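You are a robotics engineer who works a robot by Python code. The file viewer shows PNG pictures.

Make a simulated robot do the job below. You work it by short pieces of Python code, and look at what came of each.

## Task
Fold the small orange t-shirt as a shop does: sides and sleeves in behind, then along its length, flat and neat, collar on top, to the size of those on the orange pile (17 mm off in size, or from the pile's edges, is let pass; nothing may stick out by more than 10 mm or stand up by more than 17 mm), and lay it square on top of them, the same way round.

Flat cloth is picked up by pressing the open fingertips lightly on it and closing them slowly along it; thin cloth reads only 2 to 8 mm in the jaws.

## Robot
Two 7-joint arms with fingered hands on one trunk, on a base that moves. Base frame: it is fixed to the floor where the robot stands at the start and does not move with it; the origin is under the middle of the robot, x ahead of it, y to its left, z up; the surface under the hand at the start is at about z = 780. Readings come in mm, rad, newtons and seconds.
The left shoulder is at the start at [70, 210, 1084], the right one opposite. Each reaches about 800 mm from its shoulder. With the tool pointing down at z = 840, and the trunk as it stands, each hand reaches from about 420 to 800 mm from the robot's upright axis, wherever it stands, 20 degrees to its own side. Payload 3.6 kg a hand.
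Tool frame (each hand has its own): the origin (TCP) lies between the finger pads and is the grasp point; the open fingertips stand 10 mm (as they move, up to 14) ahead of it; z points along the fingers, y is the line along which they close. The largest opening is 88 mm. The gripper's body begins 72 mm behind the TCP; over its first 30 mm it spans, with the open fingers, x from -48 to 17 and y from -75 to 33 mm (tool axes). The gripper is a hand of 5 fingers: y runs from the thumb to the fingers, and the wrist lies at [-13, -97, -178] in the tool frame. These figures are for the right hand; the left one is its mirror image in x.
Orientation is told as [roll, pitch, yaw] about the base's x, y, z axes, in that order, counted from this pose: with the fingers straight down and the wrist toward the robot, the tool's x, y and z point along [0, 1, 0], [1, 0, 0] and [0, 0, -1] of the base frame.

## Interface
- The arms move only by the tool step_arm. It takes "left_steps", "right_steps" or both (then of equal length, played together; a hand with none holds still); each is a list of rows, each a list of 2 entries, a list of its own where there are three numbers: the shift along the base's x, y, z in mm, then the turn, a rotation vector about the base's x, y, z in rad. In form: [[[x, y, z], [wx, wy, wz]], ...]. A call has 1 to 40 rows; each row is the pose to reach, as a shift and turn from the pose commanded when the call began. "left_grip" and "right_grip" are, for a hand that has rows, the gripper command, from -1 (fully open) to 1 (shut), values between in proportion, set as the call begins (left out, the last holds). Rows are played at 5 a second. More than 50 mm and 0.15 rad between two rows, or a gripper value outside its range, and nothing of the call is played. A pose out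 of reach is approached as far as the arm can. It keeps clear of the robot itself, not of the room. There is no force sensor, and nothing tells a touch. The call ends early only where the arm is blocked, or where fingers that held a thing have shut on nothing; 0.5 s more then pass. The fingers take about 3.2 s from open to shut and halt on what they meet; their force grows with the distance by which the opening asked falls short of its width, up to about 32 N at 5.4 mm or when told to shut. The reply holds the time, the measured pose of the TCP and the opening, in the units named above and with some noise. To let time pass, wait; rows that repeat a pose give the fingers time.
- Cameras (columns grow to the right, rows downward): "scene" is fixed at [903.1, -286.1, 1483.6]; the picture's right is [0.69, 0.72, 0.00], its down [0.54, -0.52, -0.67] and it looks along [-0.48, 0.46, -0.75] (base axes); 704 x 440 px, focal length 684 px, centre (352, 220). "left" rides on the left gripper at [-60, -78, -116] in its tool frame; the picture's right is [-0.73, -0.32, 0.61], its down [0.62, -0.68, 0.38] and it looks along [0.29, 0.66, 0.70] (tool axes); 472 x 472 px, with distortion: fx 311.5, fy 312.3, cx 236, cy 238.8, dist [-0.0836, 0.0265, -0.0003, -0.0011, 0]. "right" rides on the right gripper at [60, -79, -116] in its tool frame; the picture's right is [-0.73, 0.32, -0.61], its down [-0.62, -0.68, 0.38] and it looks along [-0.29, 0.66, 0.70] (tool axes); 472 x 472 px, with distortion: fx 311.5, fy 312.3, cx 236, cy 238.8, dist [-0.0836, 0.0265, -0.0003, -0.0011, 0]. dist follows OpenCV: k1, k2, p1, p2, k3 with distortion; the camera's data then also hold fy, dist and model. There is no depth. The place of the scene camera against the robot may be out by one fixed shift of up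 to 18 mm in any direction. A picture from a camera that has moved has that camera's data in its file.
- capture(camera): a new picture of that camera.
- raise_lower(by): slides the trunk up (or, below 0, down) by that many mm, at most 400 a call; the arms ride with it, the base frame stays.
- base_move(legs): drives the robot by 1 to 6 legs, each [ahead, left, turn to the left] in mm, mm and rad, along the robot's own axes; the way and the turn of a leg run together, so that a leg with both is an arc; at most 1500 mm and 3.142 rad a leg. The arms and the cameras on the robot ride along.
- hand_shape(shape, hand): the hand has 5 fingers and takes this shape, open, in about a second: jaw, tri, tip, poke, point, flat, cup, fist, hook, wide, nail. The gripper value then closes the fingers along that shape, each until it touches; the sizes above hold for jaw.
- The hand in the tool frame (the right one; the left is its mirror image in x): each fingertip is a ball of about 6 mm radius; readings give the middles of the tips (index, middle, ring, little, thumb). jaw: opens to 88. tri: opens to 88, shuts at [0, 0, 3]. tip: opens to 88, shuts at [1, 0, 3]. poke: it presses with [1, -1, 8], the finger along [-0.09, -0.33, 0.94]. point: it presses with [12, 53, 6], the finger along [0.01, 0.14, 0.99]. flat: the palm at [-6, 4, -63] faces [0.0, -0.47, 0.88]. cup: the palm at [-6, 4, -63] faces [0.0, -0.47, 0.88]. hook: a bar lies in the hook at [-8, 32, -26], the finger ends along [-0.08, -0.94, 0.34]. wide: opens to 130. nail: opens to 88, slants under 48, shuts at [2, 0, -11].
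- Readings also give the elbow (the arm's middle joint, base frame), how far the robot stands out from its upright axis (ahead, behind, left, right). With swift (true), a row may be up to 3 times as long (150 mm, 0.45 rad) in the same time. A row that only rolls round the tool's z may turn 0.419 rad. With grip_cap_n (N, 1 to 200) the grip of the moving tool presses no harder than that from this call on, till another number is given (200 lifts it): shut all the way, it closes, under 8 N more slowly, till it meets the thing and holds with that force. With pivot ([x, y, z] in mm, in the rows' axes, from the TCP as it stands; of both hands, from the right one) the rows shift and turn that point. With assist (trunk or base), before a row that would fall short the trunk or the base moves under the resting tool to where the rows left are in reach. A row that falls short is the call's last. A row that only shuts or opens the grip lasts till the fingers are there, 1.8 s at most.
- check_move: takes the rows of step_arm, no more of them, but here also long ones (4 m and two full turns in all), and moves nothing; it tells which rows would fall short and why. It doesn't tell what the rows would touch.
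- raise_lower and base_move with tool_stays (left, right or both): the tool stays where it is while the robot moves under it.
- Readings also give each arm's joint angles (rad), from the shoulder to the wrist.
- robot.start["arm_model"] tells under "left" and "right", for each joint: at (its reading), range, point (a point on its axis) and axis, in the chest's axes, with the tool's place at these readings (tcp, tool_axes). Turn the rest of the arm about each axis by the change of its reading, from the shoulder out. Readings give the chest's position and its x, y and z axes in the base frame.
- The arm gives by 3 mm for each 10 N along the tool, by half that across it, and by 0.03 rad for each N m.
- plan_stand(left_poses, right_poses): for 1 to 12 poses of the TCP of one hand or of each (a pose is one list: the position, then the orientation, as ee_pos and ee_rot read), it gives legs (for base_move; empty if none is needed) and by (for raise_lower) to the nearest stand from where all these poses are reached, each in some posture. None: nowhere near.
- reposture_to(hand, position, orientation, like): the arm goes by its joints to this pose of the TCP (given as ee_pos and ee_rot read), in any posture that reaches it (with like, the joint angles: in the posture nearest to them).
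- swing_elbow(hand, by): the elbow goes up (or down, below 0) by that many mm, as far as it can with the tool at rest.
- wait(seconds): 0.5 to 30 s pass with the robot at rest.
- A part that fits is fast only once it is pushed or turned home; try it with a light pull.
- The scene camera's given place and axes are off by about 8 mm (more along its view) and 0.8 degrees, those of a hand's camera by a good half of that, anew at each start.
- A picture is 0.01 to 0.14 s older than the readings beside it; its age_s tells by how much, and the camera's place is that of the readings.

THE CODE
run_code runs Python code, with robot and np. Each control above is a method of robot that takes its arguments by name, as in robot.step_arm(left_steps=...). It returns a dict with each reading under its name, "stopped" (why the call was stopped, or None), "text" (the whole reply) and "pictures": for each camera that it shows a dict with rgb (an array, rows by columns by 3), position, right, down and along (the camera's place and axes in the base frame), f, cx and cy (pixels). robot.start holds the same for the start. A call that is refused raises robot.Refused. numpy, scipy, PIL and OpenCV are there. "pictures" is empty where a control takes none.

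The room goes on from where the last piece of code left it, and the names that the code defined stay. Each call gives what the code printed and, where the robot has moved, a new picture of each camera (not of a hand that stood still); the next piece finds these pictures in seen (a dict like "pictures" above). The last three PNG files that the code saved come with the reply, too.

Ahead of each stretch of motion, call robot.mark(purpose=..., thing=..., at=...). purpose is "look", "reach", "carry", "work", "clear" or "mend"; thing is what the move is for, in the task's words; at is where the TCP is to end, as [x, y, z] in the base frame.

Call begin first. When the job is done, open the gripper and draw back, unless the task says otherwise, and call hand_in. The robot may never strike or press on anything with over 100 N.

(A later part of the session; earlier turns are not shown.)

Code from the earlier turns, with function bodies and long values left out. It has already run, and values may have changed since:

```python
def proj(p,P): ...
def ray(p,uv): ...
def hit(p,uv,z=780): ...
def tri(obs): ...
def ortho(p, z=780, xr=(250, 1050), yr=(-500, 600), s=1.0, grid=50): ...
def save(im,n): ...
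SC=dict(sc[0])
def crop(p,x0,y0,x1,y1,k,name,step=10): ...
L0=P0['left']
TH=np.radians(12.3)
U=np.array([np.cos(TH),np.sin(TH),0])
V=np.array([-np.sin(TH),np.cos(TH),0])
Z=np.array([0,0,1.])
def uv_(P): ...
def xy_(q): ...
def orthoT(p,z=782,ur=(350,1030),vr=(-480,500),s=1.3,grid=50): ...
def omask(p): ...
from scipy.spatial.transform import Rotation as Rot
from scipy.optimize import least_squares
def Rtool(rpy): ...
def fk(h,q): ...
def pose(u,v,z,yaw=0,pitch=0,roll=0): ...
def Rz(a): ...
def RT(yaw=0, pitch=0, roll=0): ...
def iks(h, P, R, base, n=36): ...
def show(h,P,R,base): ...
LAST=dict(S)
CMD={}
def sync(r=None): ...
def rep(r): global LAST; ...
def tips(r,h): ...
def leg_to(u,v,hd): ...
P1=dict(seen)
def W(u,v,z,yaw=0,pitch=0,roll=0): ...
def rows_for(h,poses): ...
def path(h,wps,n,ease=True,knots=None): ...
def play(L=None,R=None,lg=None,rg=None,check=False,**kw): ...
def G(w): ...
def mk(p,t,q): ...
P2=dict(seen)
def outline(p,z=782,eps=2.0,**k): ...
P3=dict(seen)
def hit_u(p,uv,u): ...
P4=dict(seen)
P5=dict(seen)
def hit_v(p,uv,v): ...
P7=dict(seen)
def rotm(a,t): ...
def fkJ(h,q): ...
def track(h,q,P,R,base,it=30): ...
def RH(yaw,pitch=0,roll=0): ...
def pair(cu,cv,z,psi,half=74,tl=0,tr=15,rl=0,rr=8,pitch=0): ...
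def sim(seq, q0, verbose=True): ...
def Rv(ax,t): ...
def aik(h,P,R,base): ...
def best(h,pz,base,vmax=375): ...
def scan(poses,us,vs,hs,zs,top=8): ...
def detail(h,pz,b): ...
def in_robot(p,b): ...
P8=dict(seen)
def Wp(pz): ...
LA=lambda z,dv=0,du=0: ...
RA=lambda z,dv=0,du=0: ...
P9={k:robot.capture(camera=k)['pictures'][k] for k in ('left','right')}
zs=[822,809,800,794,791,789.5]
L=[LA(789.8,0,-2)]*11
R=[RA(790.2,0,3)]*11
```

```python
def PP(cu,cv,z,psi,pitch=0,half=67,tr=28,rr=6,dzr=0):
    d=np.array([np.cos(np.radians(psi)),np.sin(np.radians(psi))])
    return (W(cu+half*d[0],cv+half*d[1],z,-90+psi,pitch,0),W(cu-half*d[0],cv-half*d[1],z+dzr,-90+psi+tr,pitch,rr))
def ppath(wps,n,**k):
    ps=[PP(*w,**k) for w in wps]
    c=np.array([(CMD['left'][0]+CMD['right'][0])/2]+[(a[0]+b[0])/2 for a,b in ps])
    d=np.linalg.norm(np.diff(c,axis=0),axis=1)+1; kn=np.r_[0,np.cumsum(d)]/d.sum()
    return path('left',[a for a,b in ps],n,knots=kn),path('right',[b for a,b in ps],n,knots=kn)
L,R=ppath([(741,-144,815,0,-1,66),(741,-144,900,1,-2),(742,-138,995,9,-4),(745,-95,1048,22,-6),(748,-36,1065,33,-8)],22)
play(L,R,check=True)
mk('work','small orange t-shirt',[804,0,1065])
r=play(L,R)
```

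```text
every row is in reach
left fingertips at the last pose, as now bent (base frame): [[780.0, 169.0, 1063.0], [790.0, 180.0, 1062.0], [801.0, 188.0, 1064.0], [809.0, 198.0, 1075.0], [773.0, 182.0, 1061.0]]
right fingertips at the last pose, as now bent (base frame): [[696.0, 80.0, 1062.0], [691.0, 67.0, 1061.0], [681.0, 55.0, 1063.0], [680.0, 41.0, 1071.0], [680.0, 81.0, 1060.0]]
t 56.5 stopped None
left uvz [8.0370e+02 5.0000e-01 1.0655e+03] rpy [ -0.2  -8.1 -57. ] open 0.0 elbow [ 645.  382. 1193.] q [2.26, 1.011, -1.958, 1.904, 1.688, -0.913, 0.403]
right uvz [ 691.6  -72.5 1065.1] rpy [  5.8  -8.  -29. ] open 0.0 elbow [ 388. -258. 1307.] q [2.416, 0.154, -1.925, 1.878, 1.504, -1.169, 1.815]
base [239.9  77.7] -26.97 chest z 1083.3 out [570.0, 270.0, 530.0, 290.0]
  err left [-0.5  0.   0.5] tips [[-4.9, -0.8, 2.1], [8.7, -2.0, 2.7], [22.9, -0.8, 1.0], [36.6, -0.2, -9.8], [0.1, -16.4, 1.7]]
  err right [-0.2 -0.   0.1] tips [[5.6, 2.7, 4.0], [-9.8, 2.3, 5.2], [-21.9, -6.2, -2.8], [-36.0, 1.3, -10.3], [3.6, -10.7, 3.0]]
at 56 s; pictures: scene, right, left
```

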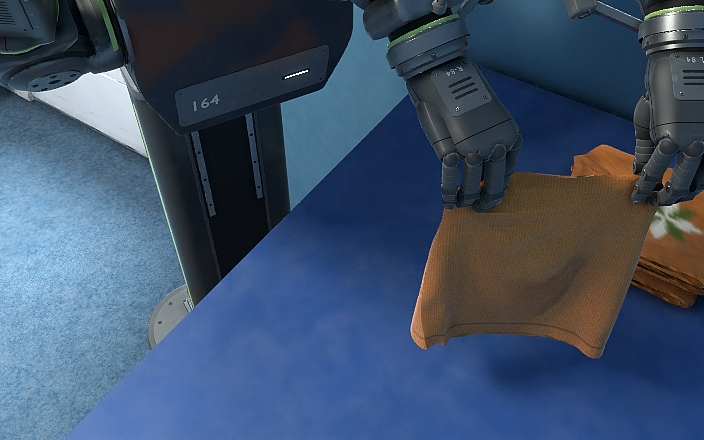

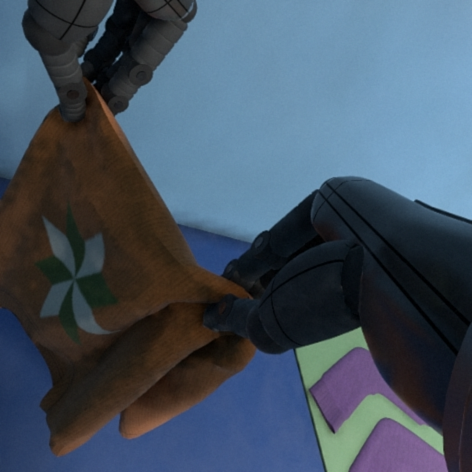

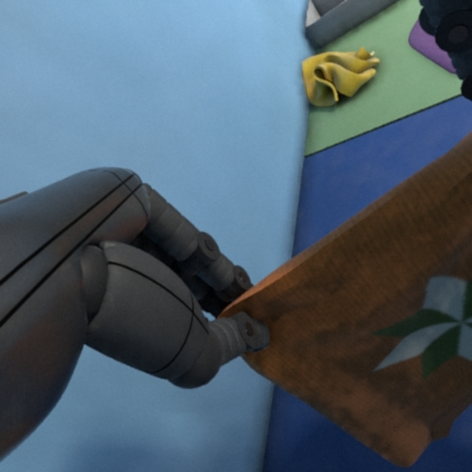

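```python
np.set_printoptions(suppress=True)
P10=dict(seen)
crop(P10['scene'],390,130,690,380,4,'a.png')
im=P10['right']['rgb']; q=dict(P10['right']); q['rgb']=np.clip((im/255.)**0.7*290,0,255).astype(np.uint8); crop(q,0,60,290,472,3,'b.png')
im=P10['left']['rgb']; q=dict(P10['left']); q['rgb']=np.clip((im/255.)**0.7*290,0,255).astype(np.uint8); crop(q,190,120,472,472,3,'c.png')
print(tri([(P10['scene'],(424,348)),(P10['right'],(126,438))])[0]@np.array([U,V,Z]).T,tri([(P10['scene'],(424,348)),(P10['right'],(126,438))])[1])
X,e=tri([(P10['left'],(460,327)),(P10['right'],(75,278))]);print('star',uv_(X),e)
def ride(b1,pts):
    b=LAST['robot x, y, heading']; b0=uv_([b[0],b[1],0]); h0=b[2]-TH
    lg=leg_to(*b1)
    for t in np.linspace(0,1,6):
        th=lg[2]*t; d=Rz(h0+th/2)@np.array([lg[0],lg[1],0])*t*np.sinc(th/2/np.pi)
        print(round(t,1),(b0+d).round(0)[:2],round(np.degrees(h0+th)),[(b0+d+Rz(th)@(np.array(p)-b0)).round(0)[:2].tolist() for p in pts])
pts=[uv_(LAST['left_elbow']),uv_(LAST['left_ee_pos']),uv_(LAST['right_ee_pos'])]
ride((320,-120,30),pts)
```

```text
[ 659.04011386 -100.74997262  828.33666716] [array([-6.6, -1.8]), array([-2.4, -7.8])]
star [724.23848594  -9.28325349 998.23105351] [array([ -5.5, -10.3]), array([-9.4,  2.5])]
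0.0 [240.  78.] -27 [[645.0, 382.0], [804.0, 1.0], [692.0, -73.0]]
0.2 [239.  33.] -16 [[577.0, 412.0], [807.0, 69.0], [712.0, -25.0]]
0.4 [248. -10.] -4 [[503.0, 428.0], [797.0, 137.0], [722.0, 26.0]]
0.6 [264. -51.] 7 [[428.0, 428.0], [774.0, 201.0], [722.0, 78.0]]
0.8 [289. -89.] 19 [[355.0, 414.0], [738.0, 260.0], [712.0, 129.0]]
1.0 [ 320. -120.] 30 [[286.0, 386.0], [692.0, 311.0], [692.0, 177.0]]
at 56 s; pictures: a.png, b.png, c.png
```

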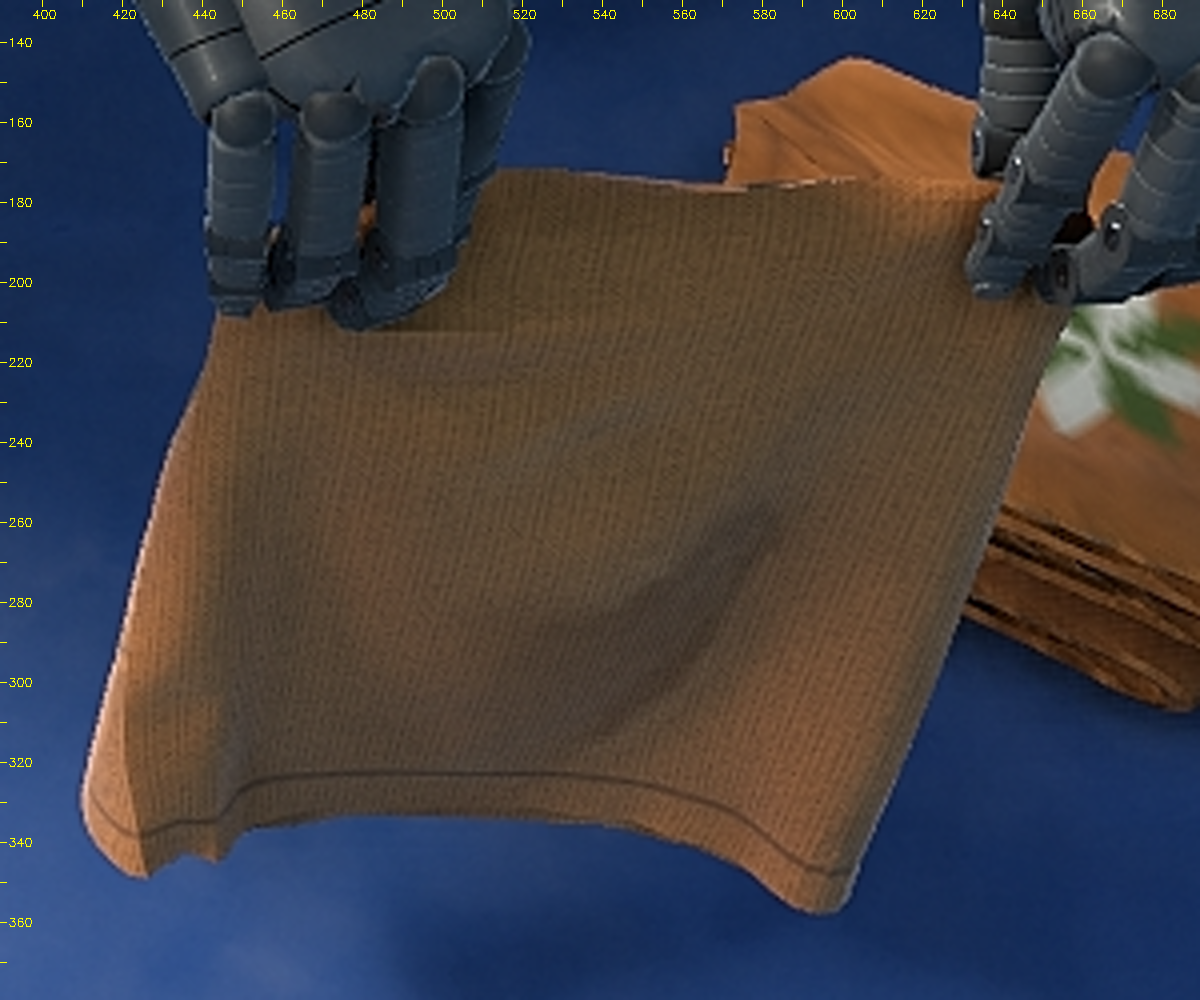

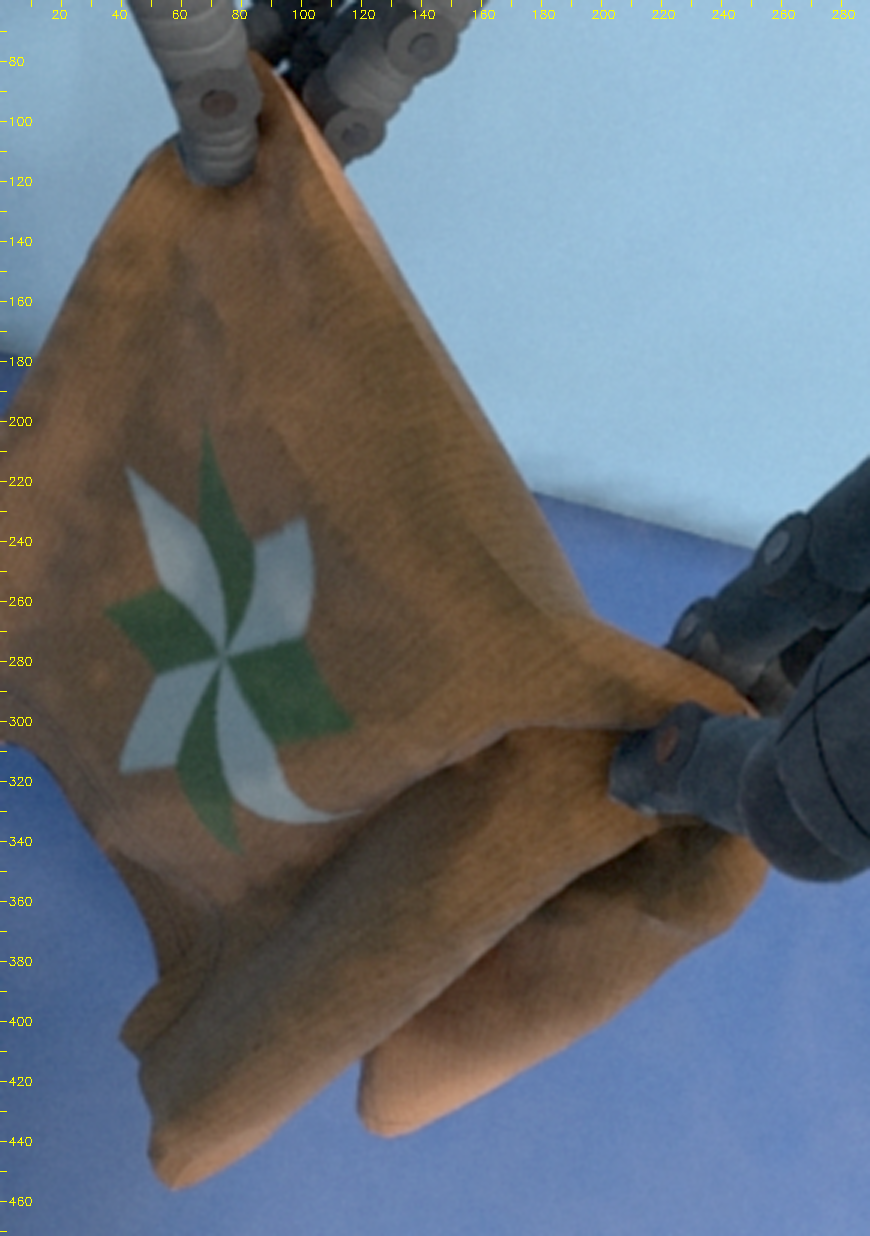

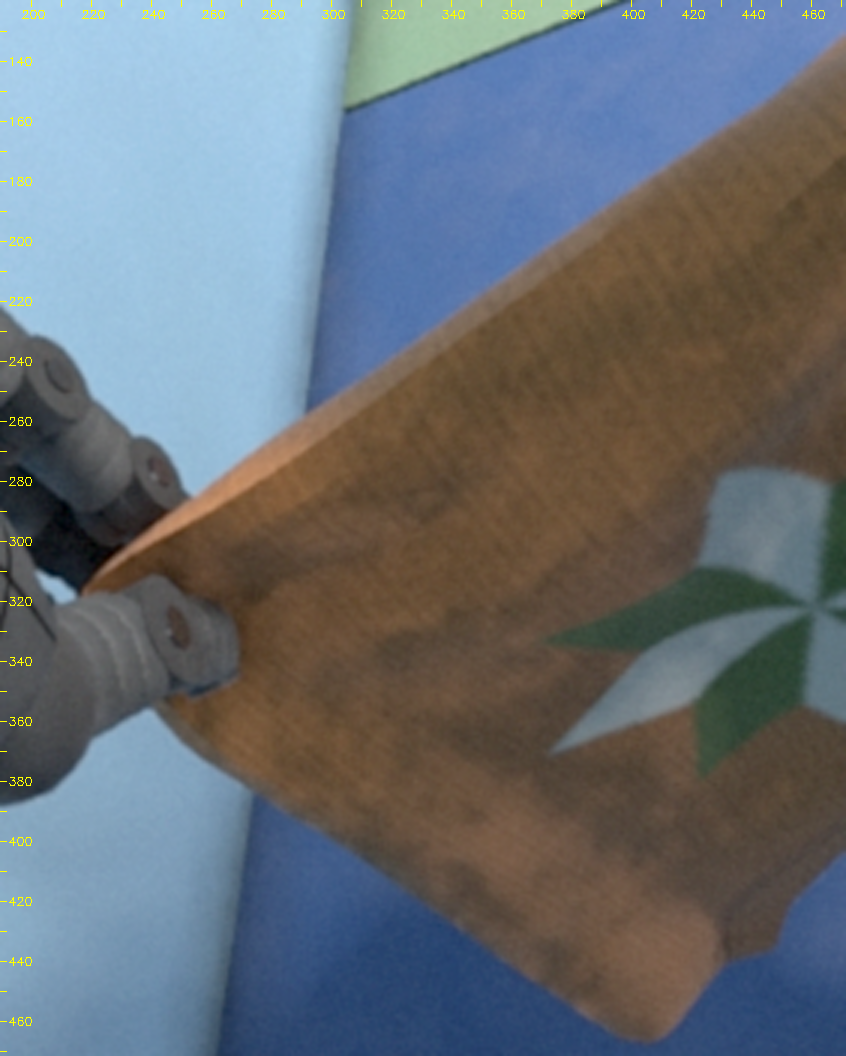

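```python
def leg_between(a,b):
    d=np.array([b[0]-a[0],b[1]-a[1],0.]); th=np.radians(b[2]-a[2])
    d=Rz(-np.radians(a[2])-th/2)@d/np.sinc(th/2/np.pi); return [float(d[0]),float(d[1]),float(th)]
ride((278,-92,0),pts)
mk('carry','small orange t-shirt',[692,311,1065])
r=robot.base_move(legs=[leg_to(278,-92,0),leg_between((278,-92,0),(318,-122,30))]); rep(r); sync()
```

```text
0.0 [240.  78.] -27 [[645.0, 382.0], [804.0, 1.0], [692.0, -73.0]]
0.2 [241.  43.] -22 [[616.0, 384.0], [810.0, 19.0], [705.0, -64.0]]
0.4 [245.   8.] -16 [[587.0, 383.0], [814.0, 38.0], [717.0, -55.0]]
0.6 [253. -26.] -11 [[558.0, 379.0], [816.0, 57.0], [729.0, -45.0]]
0.8 [264. -60.] -5 [[529.0, 373.0], [817.0, 76.0], [739.0, -33.0]]
1.0 [278. -92.] 0 [[501.0, 363.0], [815.0, 95.0], [749.0, -21.0]]
t 59.8 stopped None
left uvz [ 690.4  305.  1065.4] rpy [-0.2 -8.1 -0.2] open 0.0 elbow [ 285.  381. 1193.] q [2.26, 1.011, -1.958, 1.904, 1.688, -0.913, 0.403]
right uvz [ 690.2  171.3 1065.1] rpy [ 5.8 -8.  27.7] open 0.0 elbow [ 678. -184. 1307.] q [2.416, 0.154, -1.925, 1.878, 1.504, -1.169, 1.815]
base [ 321.6 -125.4] 29.58 chest z 1083.3 out [570.0, 270.0, 530.0, 290.0]
at 60 s; pictures: scene, right, left
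```

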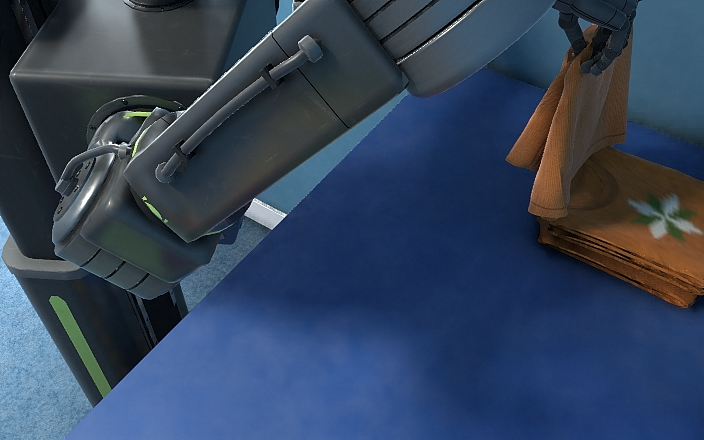

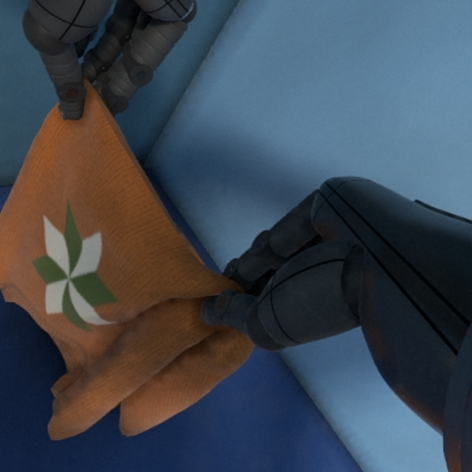

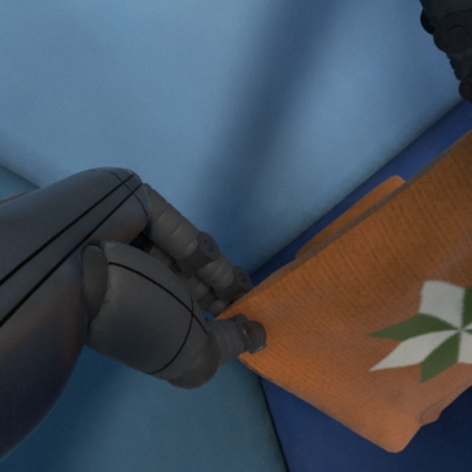

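```python
P11=dict(seen)
def br(p,g=0.65):
    q=dict(p); q['rgb']=np.clip((p['rgb']/255.)**g*280,0,255).astype(np.uint8); return q
crop(br(P3['left']),95,340,245,440,7,'a.png')
crop(br(P5['left']),90,335,300,472,5,'b.png')
crop(br(P1['left']),160,200,290,360,6,'c.png')
```

```text
at 60 s; pictures: a.png, b.png, c.png
```

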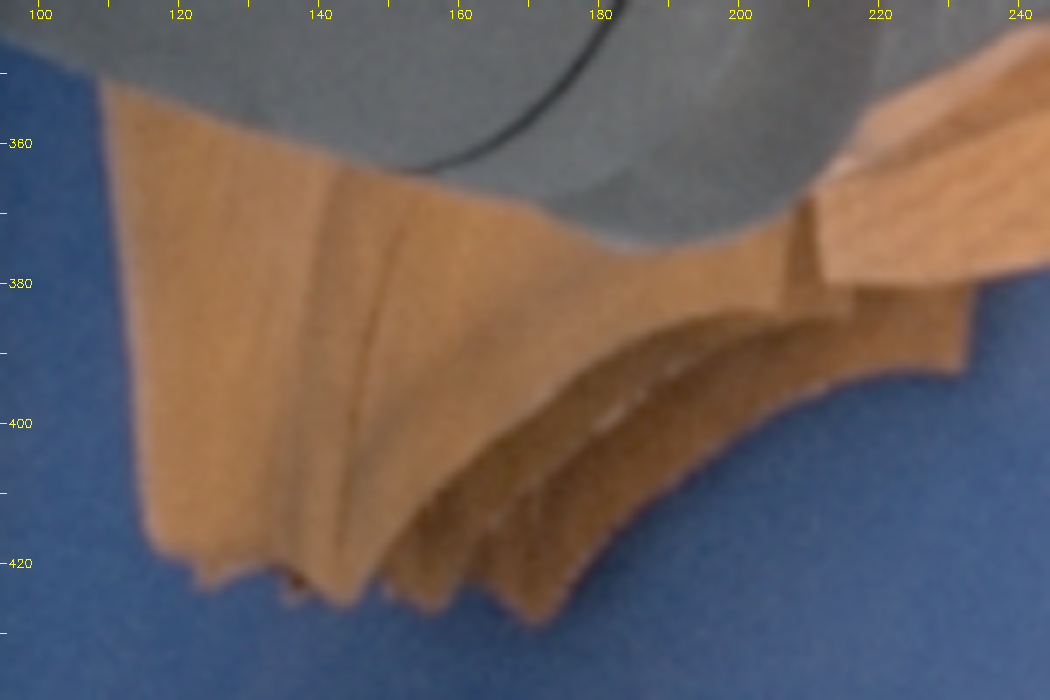

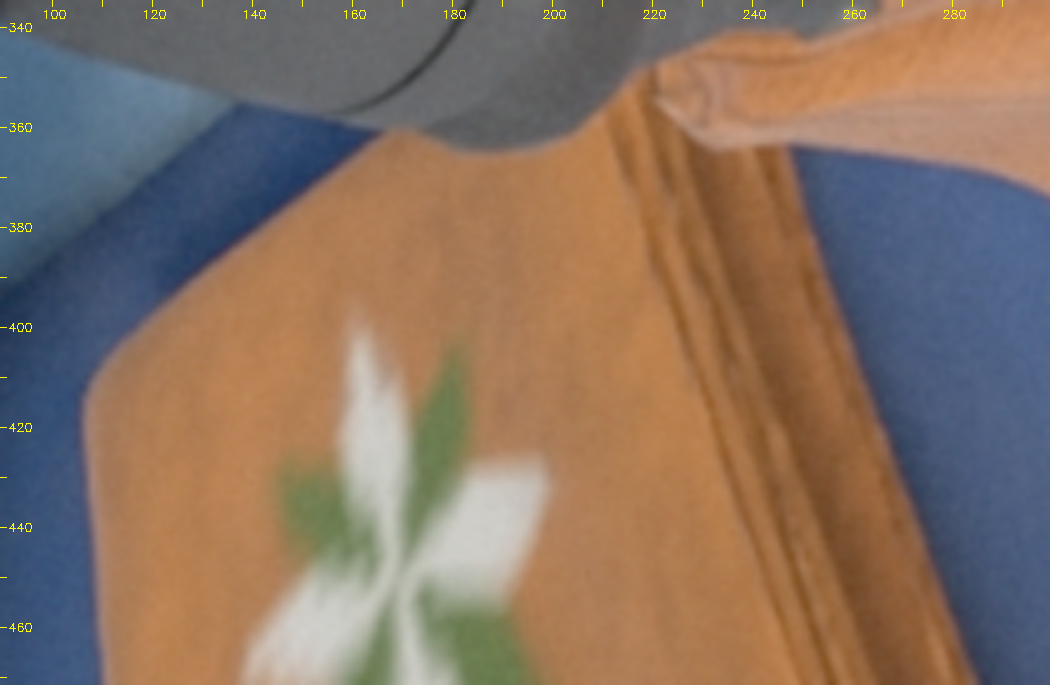

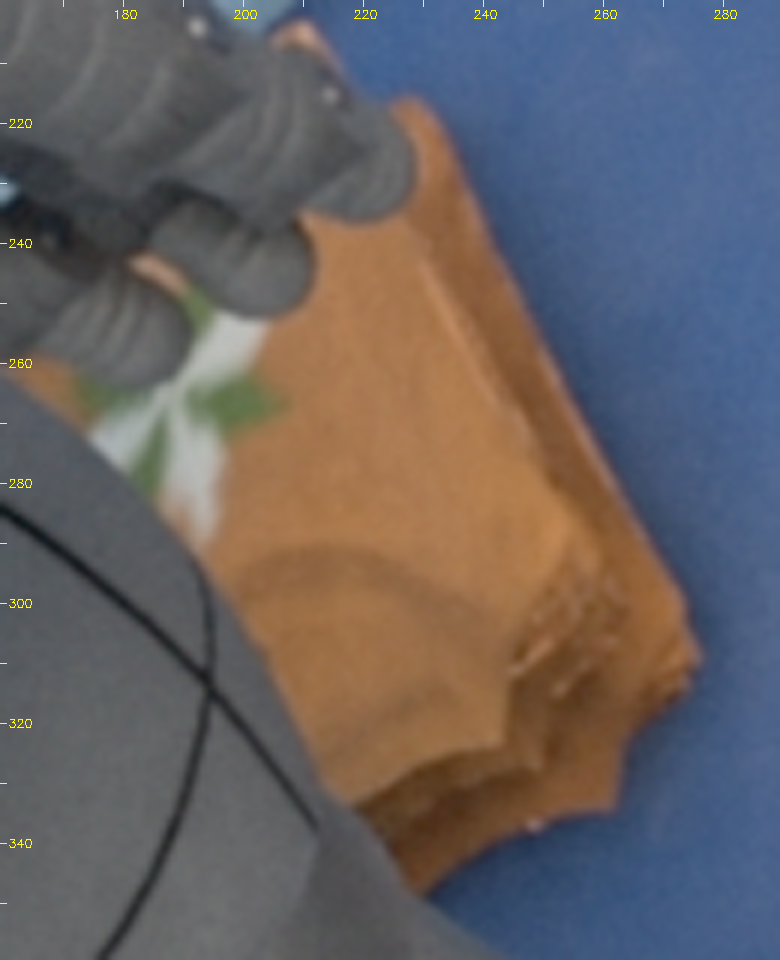

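```python
P1L,P2L,P3L,P5L=P1['left'],P2['left'],P3['left'],P5['left']
OB={'farcollar':[('s',SC,(547.5,289.5)),('l',L0,(265.5,232)),('l',P1L,(300,259)),('l',P2L,(238.5,428))],
'nearcollar':[('s',SC,(469.5,252)),('l',L0,(309,273.5))],
'star':[('s',SC,(453.7,351.5)),('l',L0,(353.5,173)),('l',P1L,(416.5,215))],
'armpit':[('l',L0,(300,116)),('l',P1L,(363,124)),('l',P2L,(398,86))],
'p_rtip':[('s',SC,(545.5,199)),('l',L0,(223.5,290)),('l',P1L,(243,323.5)),('l',P3L,(206,384.5))],
'p_ltip':[('s',SC,(573.5,155.5)),('l',P3L,(144,426))],
'p_brtip':[('s',SC,(535.5,217)),('l',L0,(242.5,303)),('l',P1L,(262,334)),('l',P3L,(232,393))],
'p_star':[('s',SC,(663.5,216.5)),('l',P1L,(187.5,265.5)),('l',P5L,(169,448))],
'star8':[('s',SC,(494.5,371)),('l',P8['left'],(376,178))],
'star4':[('s',SC,(497.5,371.5)),('l',P4['left'],(391,160.5))],
'star7':[('s',SC,(508,377.5)),('l',P7['left'],(378,154))],
}
def adj(p,x):
    B=np.array([p['right'],p['down'],p['along']]).T; B2=B@Rot.from_rotvec(x[3:6]).as_matrix()
    q=dict(p); q['position']=p['position']+B@x[:3]; q['right'],q['down'],q['along']=B2.T; return q
names=list(OB); X0=np.array([tri([(p,u) for _,p,u in OB[n]])[0] for n in names])
for n,X in zip(names,X0): print(n,uv_(X).round(1))
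def res(x):
    cs={'s':x[:6],'l':x[6:12]}; X=x[12:].reshape(-1,3); r=[]
    for n,Xi in zip(names,X):
        for k,p,u in OB[n]: r+=list((proj(adj(p,cs[k]),Xi)-np.array(u))/0.7)
        if n in('farcollar','nearcollar','star','armpit'): r.append((Xi[2]-783)/1.5)
    r+=list(x[:3]/8)+list(x[3:6]/0.01)+list(x[6:9]/3)+list(x[9:12]/0.006)
    return np.array(r)
sol=least_squares(res,np.r_[np.zeros(12),X0.ravel()],x_scale=np.r_[[1,1,1,.002,.002,.002]*2,np.ones(X0.size)])
print('rms',np.sqrt(np.mean(sol.fun**2)),sol.x[:12].round(4))
CS,CL=sol.x[:6],sol.x[6:12]
for n,X in zip(names,sol.x[12:].reshape(-1,3)): print(n,uv_(X).round(1))
SCa=adj(SC,CS)
save(orthoT(SCa,z=830,ur=(660,940),vr=(110,390),s=3,grid=20),'a.png')
save(orthoT(br(adj(P5L,CL)),z=830,ur=(660,940),vr=(110,390),s=3,grid=20),'b.png')
save(orthoT(br(adj(P3L,CL)),z=830,ur=(660,940),vr=(110,390),s=3,grid=20),'c.png')
```

```text
farcollar [739.   93.2 779.1]
nearcollar [631.4  91.9 777.4]
star [685.5 -56.1 779.7]
armpit [852.3 -99.9 785.3]
p_rtip [684.2 190.7 826.2]
p_ltip [683.3 300.2 819.8]
p_brtip [677.8 194.1 782.1]
p_star [823.8 242.3 831.9]
star8 [738.8 -59.3 791.7]
star4 [741.6 -59.4 793.2]
star7 [755.4 -59.1 794.1]
rms 0.4881051067279029 [-1.274  -2.3318 -0.3573  0.0011 -0.0025 -0.0015  2.381  -2.8544  2.1595
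 -0.003  -0.0024  0.0045]
farcollar [737.1  90.8 782.7]
nearcollar [628.2  89.7 783.2]
star [682.8 -56.  783.5]
armpit [ 853.7 -101.1  782.9]
p_rtip [681.4 185.7 832.1]
p_ltip [680.7 287.1 831.5]
p_brtip [675.2 189.1 788.9]
p_star [821.5 236.7 837. ]
star8 [735.1 -59.8 795.9]
star4 [738.2 -60.  797.8]
star7 [751.2 -59.2 796.1]
at 60 s; pictures: a.png, b.png, c.png
```

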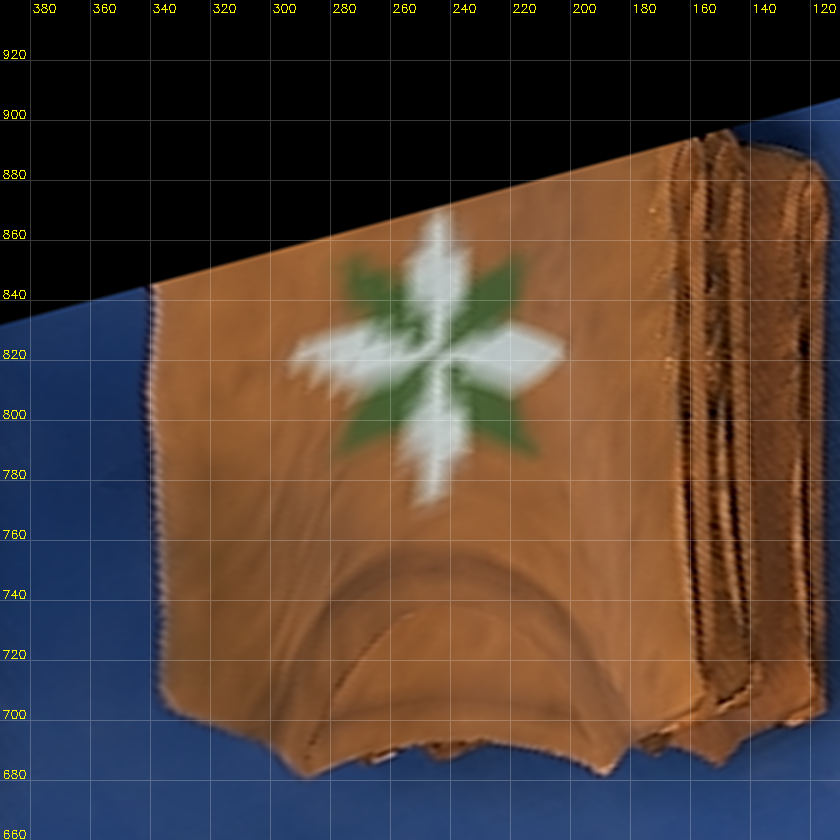

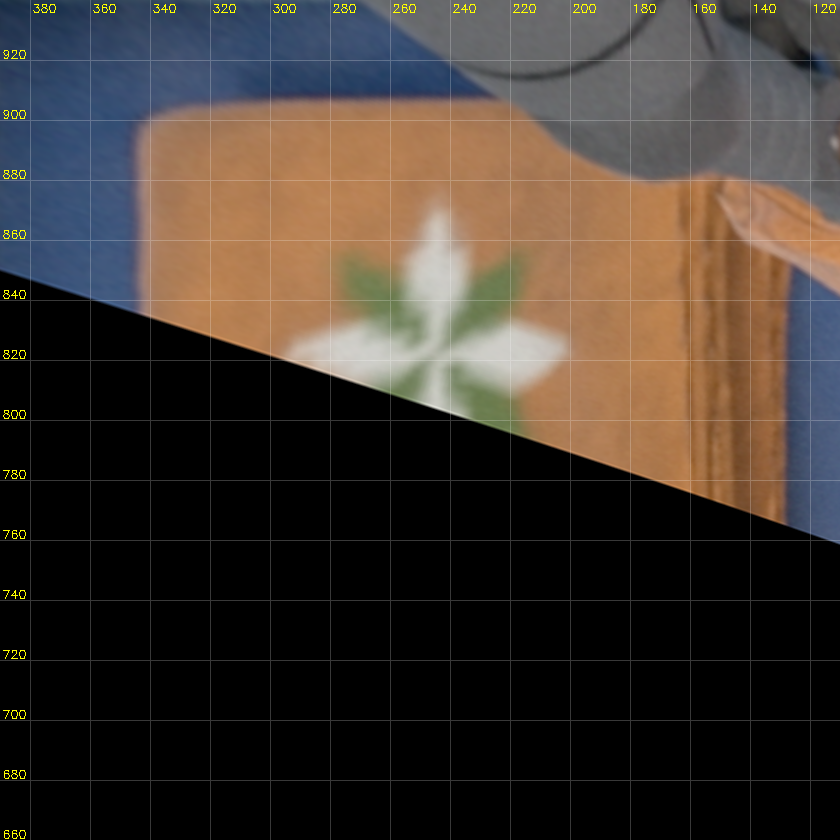

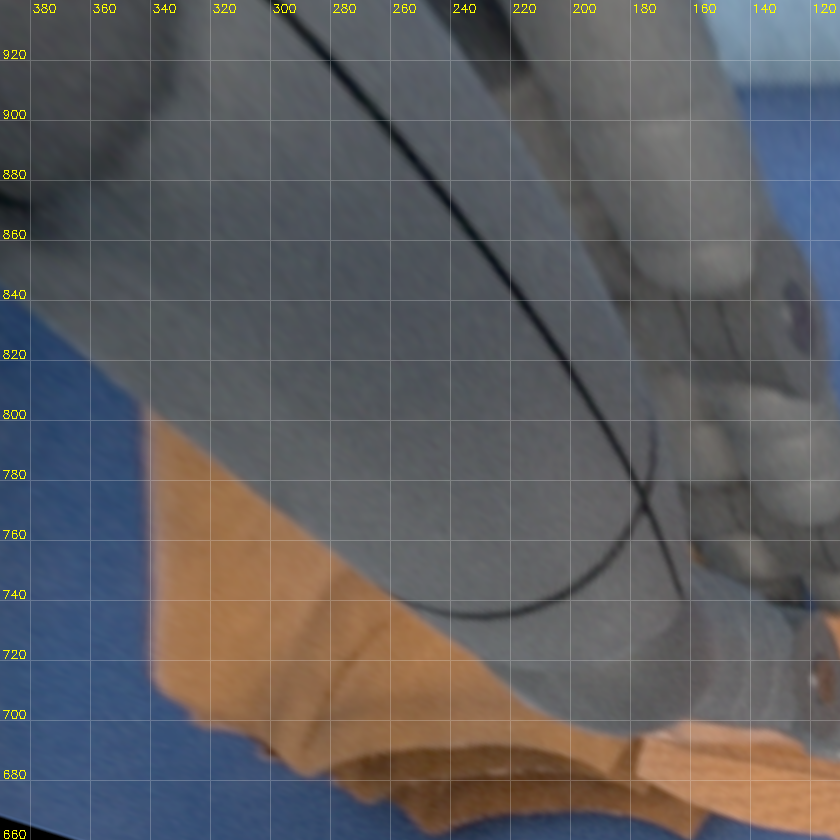

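```python
s11=adj(P11['scene'],CS)
crop(br(P11['scene'],0.8),480,0,680,250,4,'a.png')
for v in (150,160): print(v,hit_v(s11,[[507,160],[535,172],[529,210],[550,218],[567,215]],v).round(0).tolist())
print(hit_v(s11,[[626,141]],325).round(0))
wps=[(684,241,1040,90,-6),(700,242,1012,90,-4),(745,242.5,968,90,-2),(800,242.5,920,90,0)]
L,R=ppath(wps,13)
play(L,R,check=True)
b=LAST['robot x, y, heading']; bB=(*uv_([b[0],b[1],0])[:2],np.degrees(b[2]-TH),1084)
for w in wps+[(880,242.5,870,90,0),(900,242.5,875,90,0)]:
    a,c=PP(*w); print(w)
    detail('left',(uv_(a[0]),Rz(-TH)@a[1]),bB); detail('right',(uv_(c[0]),Rz(-TH)@c[1]),bB)
```

```text
150 [[631.0, 150.0, 903.0], [668.0, 150.0, 903.0], [674.0, 150.0, 838.0], [702.0, 150.0, 840.0], [721.0, 150.0, 857.0]]
160 [[628.0, 160.0, 894.0], [666.0, 160.0, 894.0], [671.0, 160.0, 828.0], [700.0, 160.0, 830.0], [719.0, 160.0, 847.0]]
[[735. 325. 858.]]
every row is in reach
left fingertips at the last pose, as now bent (base frame): [[715.0, 467.0, 918.0], [713.0, 481.0, 916.0], [710.0, 495.0, 919.0], [708.0, 508.0, 930.0], [701.0, 470.0, 918.0]]
right fingertips at the last pose, as now bent (base frame): [[743.0, 349.0, 917.0], [751.0, 335.0, 915.0], [753.0, 320.0, 920.0], [768.0, 314.0, 926.0], [734.0, 339.0, 918.0]]
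(684, 241, 1040, 90, -6)
   left d=391 best 0.52@100 ok (np.int64(75), np.int64(115)) m110 0.27 q110 [ 2.5  1.  -2.3  1.9  1.8 -0.8  0.4] elbow v max 396 @110 365
   right d=402 best 0.42@145 ok (np.int64(125), np.int64(175)) m110 -0.07 q110 [ 2.   0.2 -1.6  1.9  1.3 -1.5  1.8] 
(700, 242, 1012, 90, -4)
   left d=402 best 0.51@100 ok (np.int64(75), np.int64(120)) m110 0.34 q110 [ 2.3  0.9 -2.2  1.9  1.7 -0.8  0.4] elbow v max 395 @110 370
   right d=406 best 0.43@145 ok (np.int64(120), np.int64(175)) m110 -0.00 q110 [ 2.   0.2 -1.7  1.9  1.2 -1.4  1.8] 
(745, 242.5, 968, 90, -2)
   left d=436 best 0.59@105 ok (np.int64(70), np.int64(125)) m110 0.47 q110 [ 2.1  0.8 -2.1  1.7  1.7 -0.7  0.4] elbow v max 387 @110 370
   right d=421 best 0.43@135 ok (np.int64(110), np.int64(160)) m110 0.13 q110 [ 1.9  0.3 -1.8  1.8  1.2 -1.3  1.7] 
(800, 242.5, 920, 90, 0)
   left d=485 best 0.62@105 ok (np.int64(60), np.int64(130)) m110 0.56 q110 [ 1.9  0.6 -2.   1.5  1.7 -0.7  0.3] elbow v max 366 @110 356
   right d=449 best 0.46@125 ok (np.int64(100), np.int64(150)) m110 0.27 q110 [ 1.8  0.3 -1.9  1.6  1.2 -1.1  1.6] 
(880, 242.5, 870, 90, 0)
   left d=558 best 0.67@105 ok (np.int64(30), np.int64(135)) m110 0.62 q110 [ 1.7  0.3 -1.9  1.   1.8 -0.7  0.1] elbow v max 311 @110 306
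   right d=499 best 0.51@115 ok (np.int64(75), np.int64(140)) m110 0.46 q110 [ 1.7  0.3 -1.9  1.4  1.2 -1.   1.4] 
(900, 242.5, 875, 90, 0)
   left d=575 best 0.64@105 ok (np.int64(5), np.int64(140)) m110 0.63 q110 [ 1.6  0.3 -1.9  0.8  1.9 -0.7 -0.1] elbow v max 287 @110 283
   right d=512 best 0.53@115 ok (np.int64(70), np.int64(140)) m110 0.48 q110 [ 1.7  0.3 -1.9  1.3  1.2 -0.9  1.3]
at 61 s; pictures: scene, a.png
```

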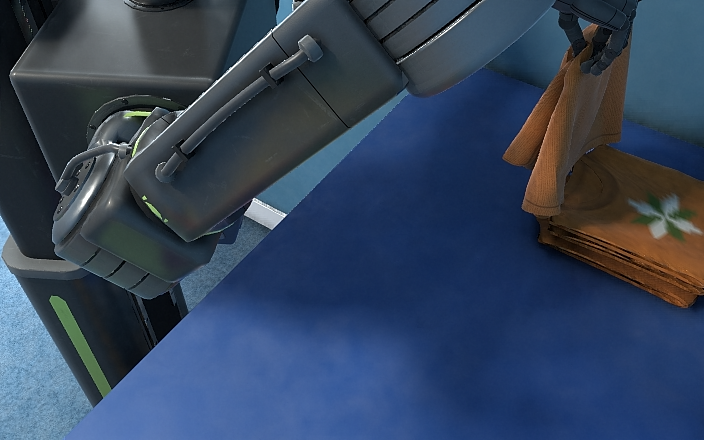

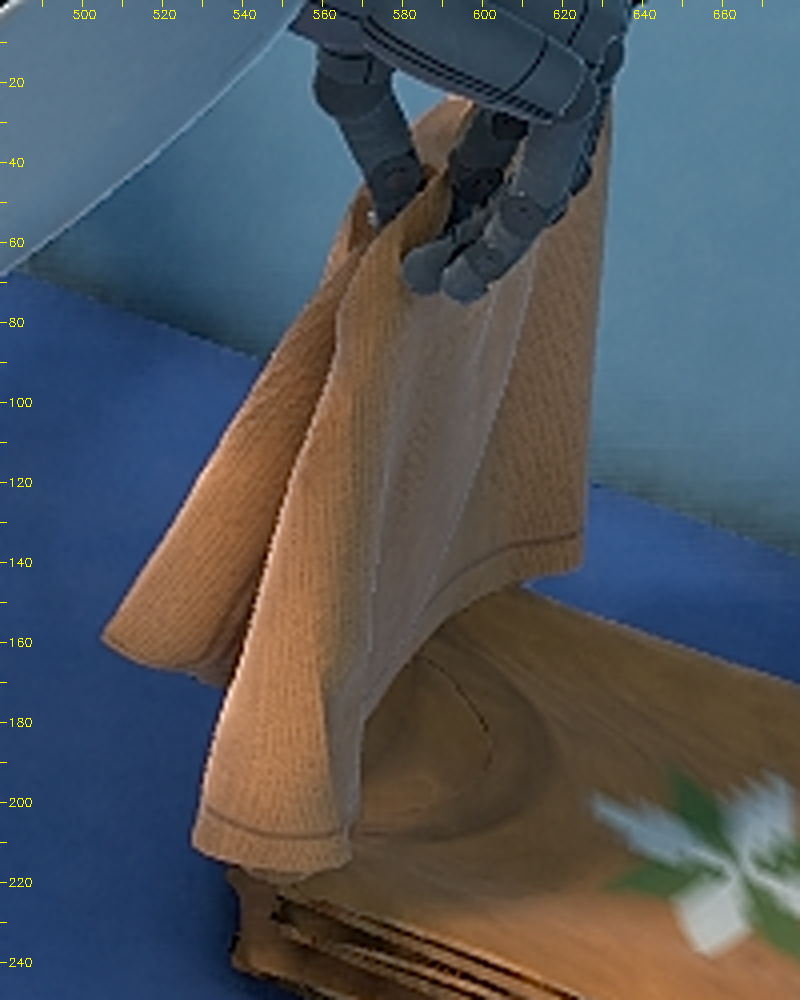

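```python
import time
time.sleep(2)
P12={k:robot.capture(camera=k)['pictures'][k] for k in ('scene','right','left')}
crop(br(P12['scene'],0.8),480,0,680,250,4,'a.png')
crop(br(P12['right']),0,230,290,472,4,'b.png')
crop(br(P12['left']),190,120,472,472,3,'c.png')
```

```text
at 61 s; pictures: a.png, b.png, c.png
```

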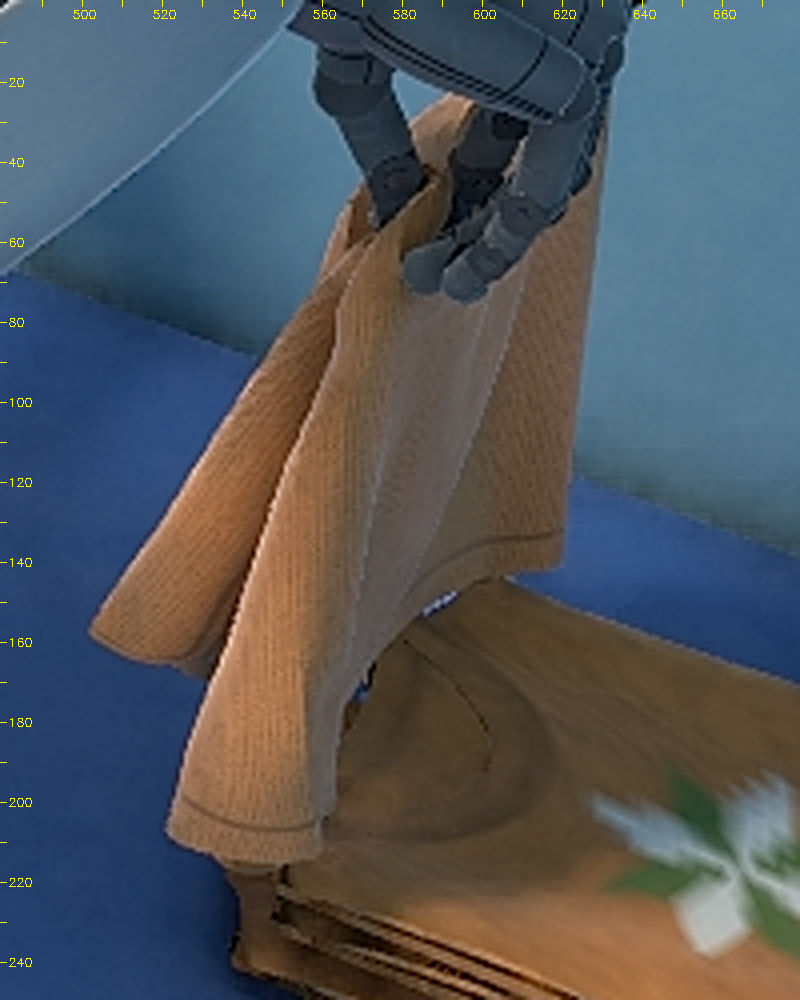

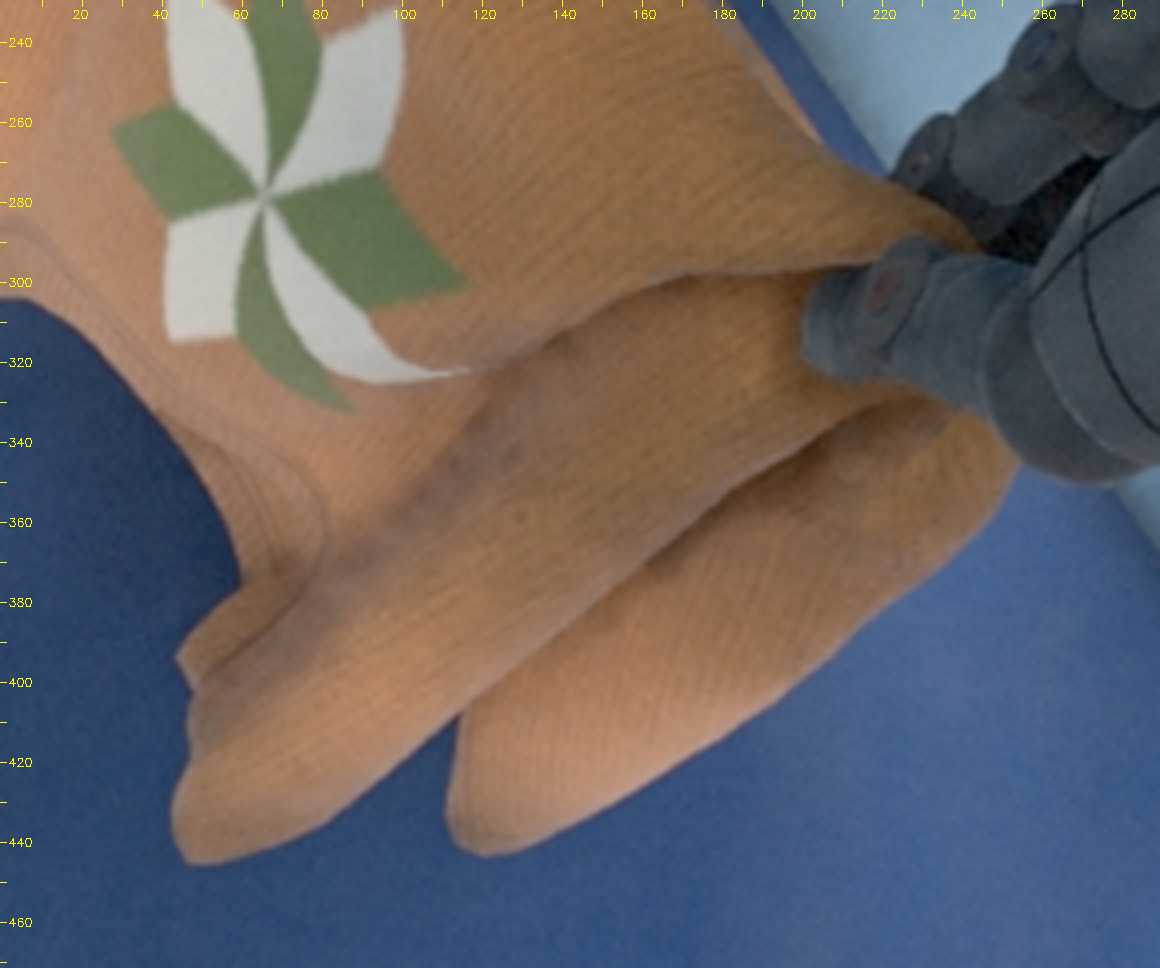

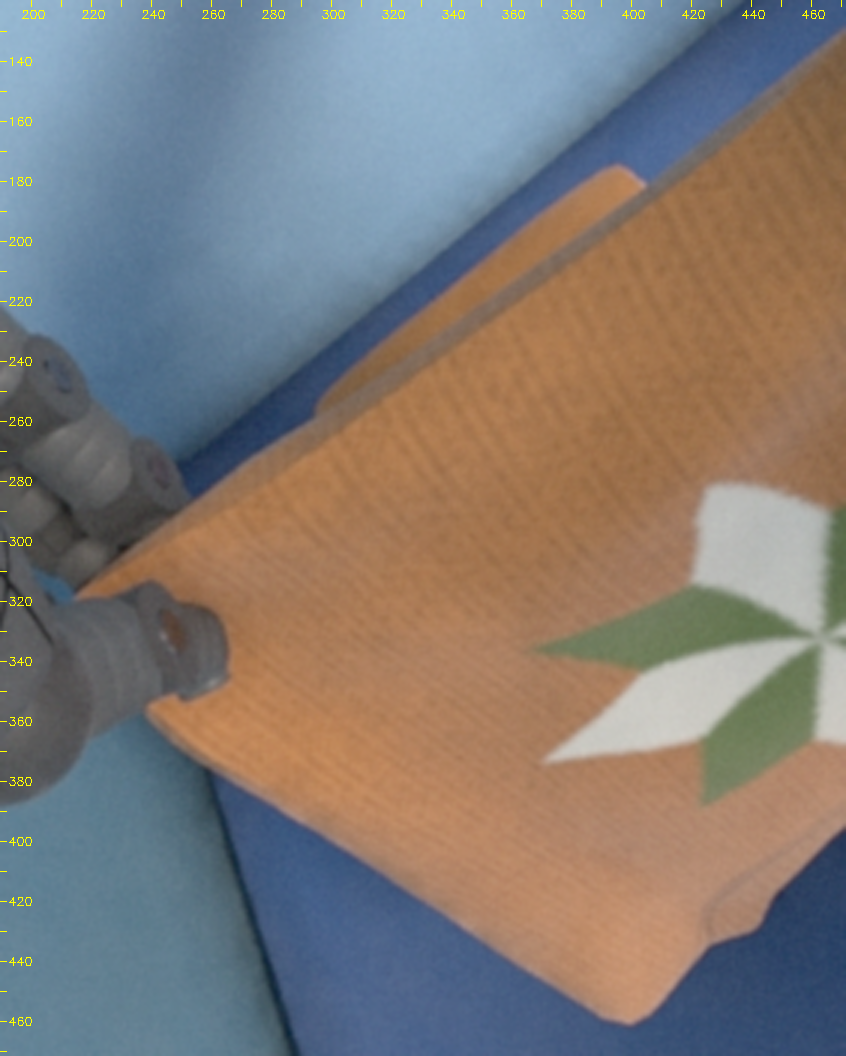

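```python
s=adj(P12['scene'],CS); l=adj(P12['left'],CL); rr_=P12['right']
for n,o in [('hem R near',[(s,(522,209)),(rr_,(111,436))]),('hem R',[(s,(533,213)),(rr_,(124,443))]),('shoulder R',[(s,(502,158)),(rr_,(45,443))]),('star',[(l,(464,332)),(rr_,(66,278))])]:
    X,e=tri(o); print(n,uv_(X).round(0),e)
d=ray(l,[[397,461],[443,429]])
for z in (865,880,895): print(z,uv_(hit(l,[[397,461],[443,429]],z)).round(0).tolist(),uv_(hit(rr_,[[44,393],[45,443],[124,443]],z)).round(0).tolist(),uv_(hit(s,[[620,141],[559,213],[522,209],[502,158]],z)).round(0).tolist())
```

```text
hem R near [672. 133. 855.] [array([ 2.5, -0.1]), array([-2. ,  3.6])]
hem R [682. 124. 861.] [array([-2.8,  0.1]), array([ 2.3, -4. ])]
shoulder R [623. 162. 893.] [array([2.4, 0. ]), array([-3.1,  4.4])]
star [ 651.  233. 1002.] [array([-3.3, -6. ]), array([-5.3,  1.4])]
865 [[633.0, 327.0, 865.0], [638.0, 284.0, 865.0]] [[645.0, 196.0, 865.0], [630.0, 163.0, 865.0], [678.0, 124.0, 865.0]] [[729.0, 311.0, 865.0], [712.0, 140.0, 865.0], [672.0, 121.0, 865.0], [611.0, 191.0, 865.0]]
880 [[632.0, 323.0, 880.0], [636.0, 282.0, 880.0]] [[642.0, 195.0, 880.0], [628.0, 163.0, 880.0], [673.0, 126.0, 880.0]] [[731.0, 292.0, 880.0], [715.0, 125.0, 880.0], [676.0, 107.0, 880.0], [616.0, 175.0, 880.0]]
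895 [[630.0, 319.0, 895.0], [634.0, 280.0, 895.0]] [[639.0, 194.0, 895.0], [626.0, 164.0, 895.0], [669.0, 128.0, 895.0]] [[733.0, 273.0, 895.0], [718.0, 111.0, 895.0], [679.0, 92.0, 895.0], [621.0, 159.0, 895.0]]
at 61 s; pictures: none, as the robot has not moved
```

```python
wps=[(662,246,1047,90,-4),(692,247,1028,90,-1),(745,247,990,90,2),(810,247,936,90,5),(855,247,894,90,7),(876,247,874,90,8)]
L,R=ppath(wps,22)
play(L,R,check=True)
mk('carry','small orange t-shirt',[876,314,874])
r=play(L,R)
```

```text
every row is in reach
left fingertips at the last pose, as now bent (base frame): [[788.0, 488.0, 872.0], [786.0, 501.0, 870.0], [783.0, 515.0, 873.0], [783.0, 528.0, 884.0], [774.0, 491.0, 874.0]]
right fingertips at the last pose, as now bent (base frame): [[816.0, 369.0, 870.0], [824.0, 355.0, 869.0], [826.0, 341.0, 875.0], [842.0, 335.0, 880.0], [807.0, 360.0, 873.0]]
t 66.4 stopped None
left uvz [876.7 313.1 873.5] rpy [0.1 8.  0. ] open 0.0 elbow [ 514.  288. 1102.] q [1.667, 0.255, -1.909, 0.787, 1.871, -0.908, -0.03]
right uvz [875.5 179.6 873.9] rpy [ 5.9  8.  28.1] open 0.0 elbow [ 763. -157. 1147.] q [1.827, 0.211, -2.066, 1.272, 1.497, -0.918, 1.225]
base [ 321.6 -125.4] 29.58 chest z 1082.7 out [750.0, 270.0, 340.0, 330.0]
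  err left [ 0.7 -0.9 -0.5] tips [[-4.9, -0.8, 2.1], [8.7, -0.9, 4.2], [22.9, -0.8, 1.0], [36.6, -0.2, -9.8], [1.4, -16.5, 2.2]]
  err right [-0.5 -0.4 -0.1] tips [[6.1, 3.8, 3.6], [-10.2, 0.9, 4.0], [-22.0, -7.0, -1.6], [-36.0, 1.3, -10.3], [6.0, -8.2, 3.5]]
at 66 s; pictures: scene, right, left
```

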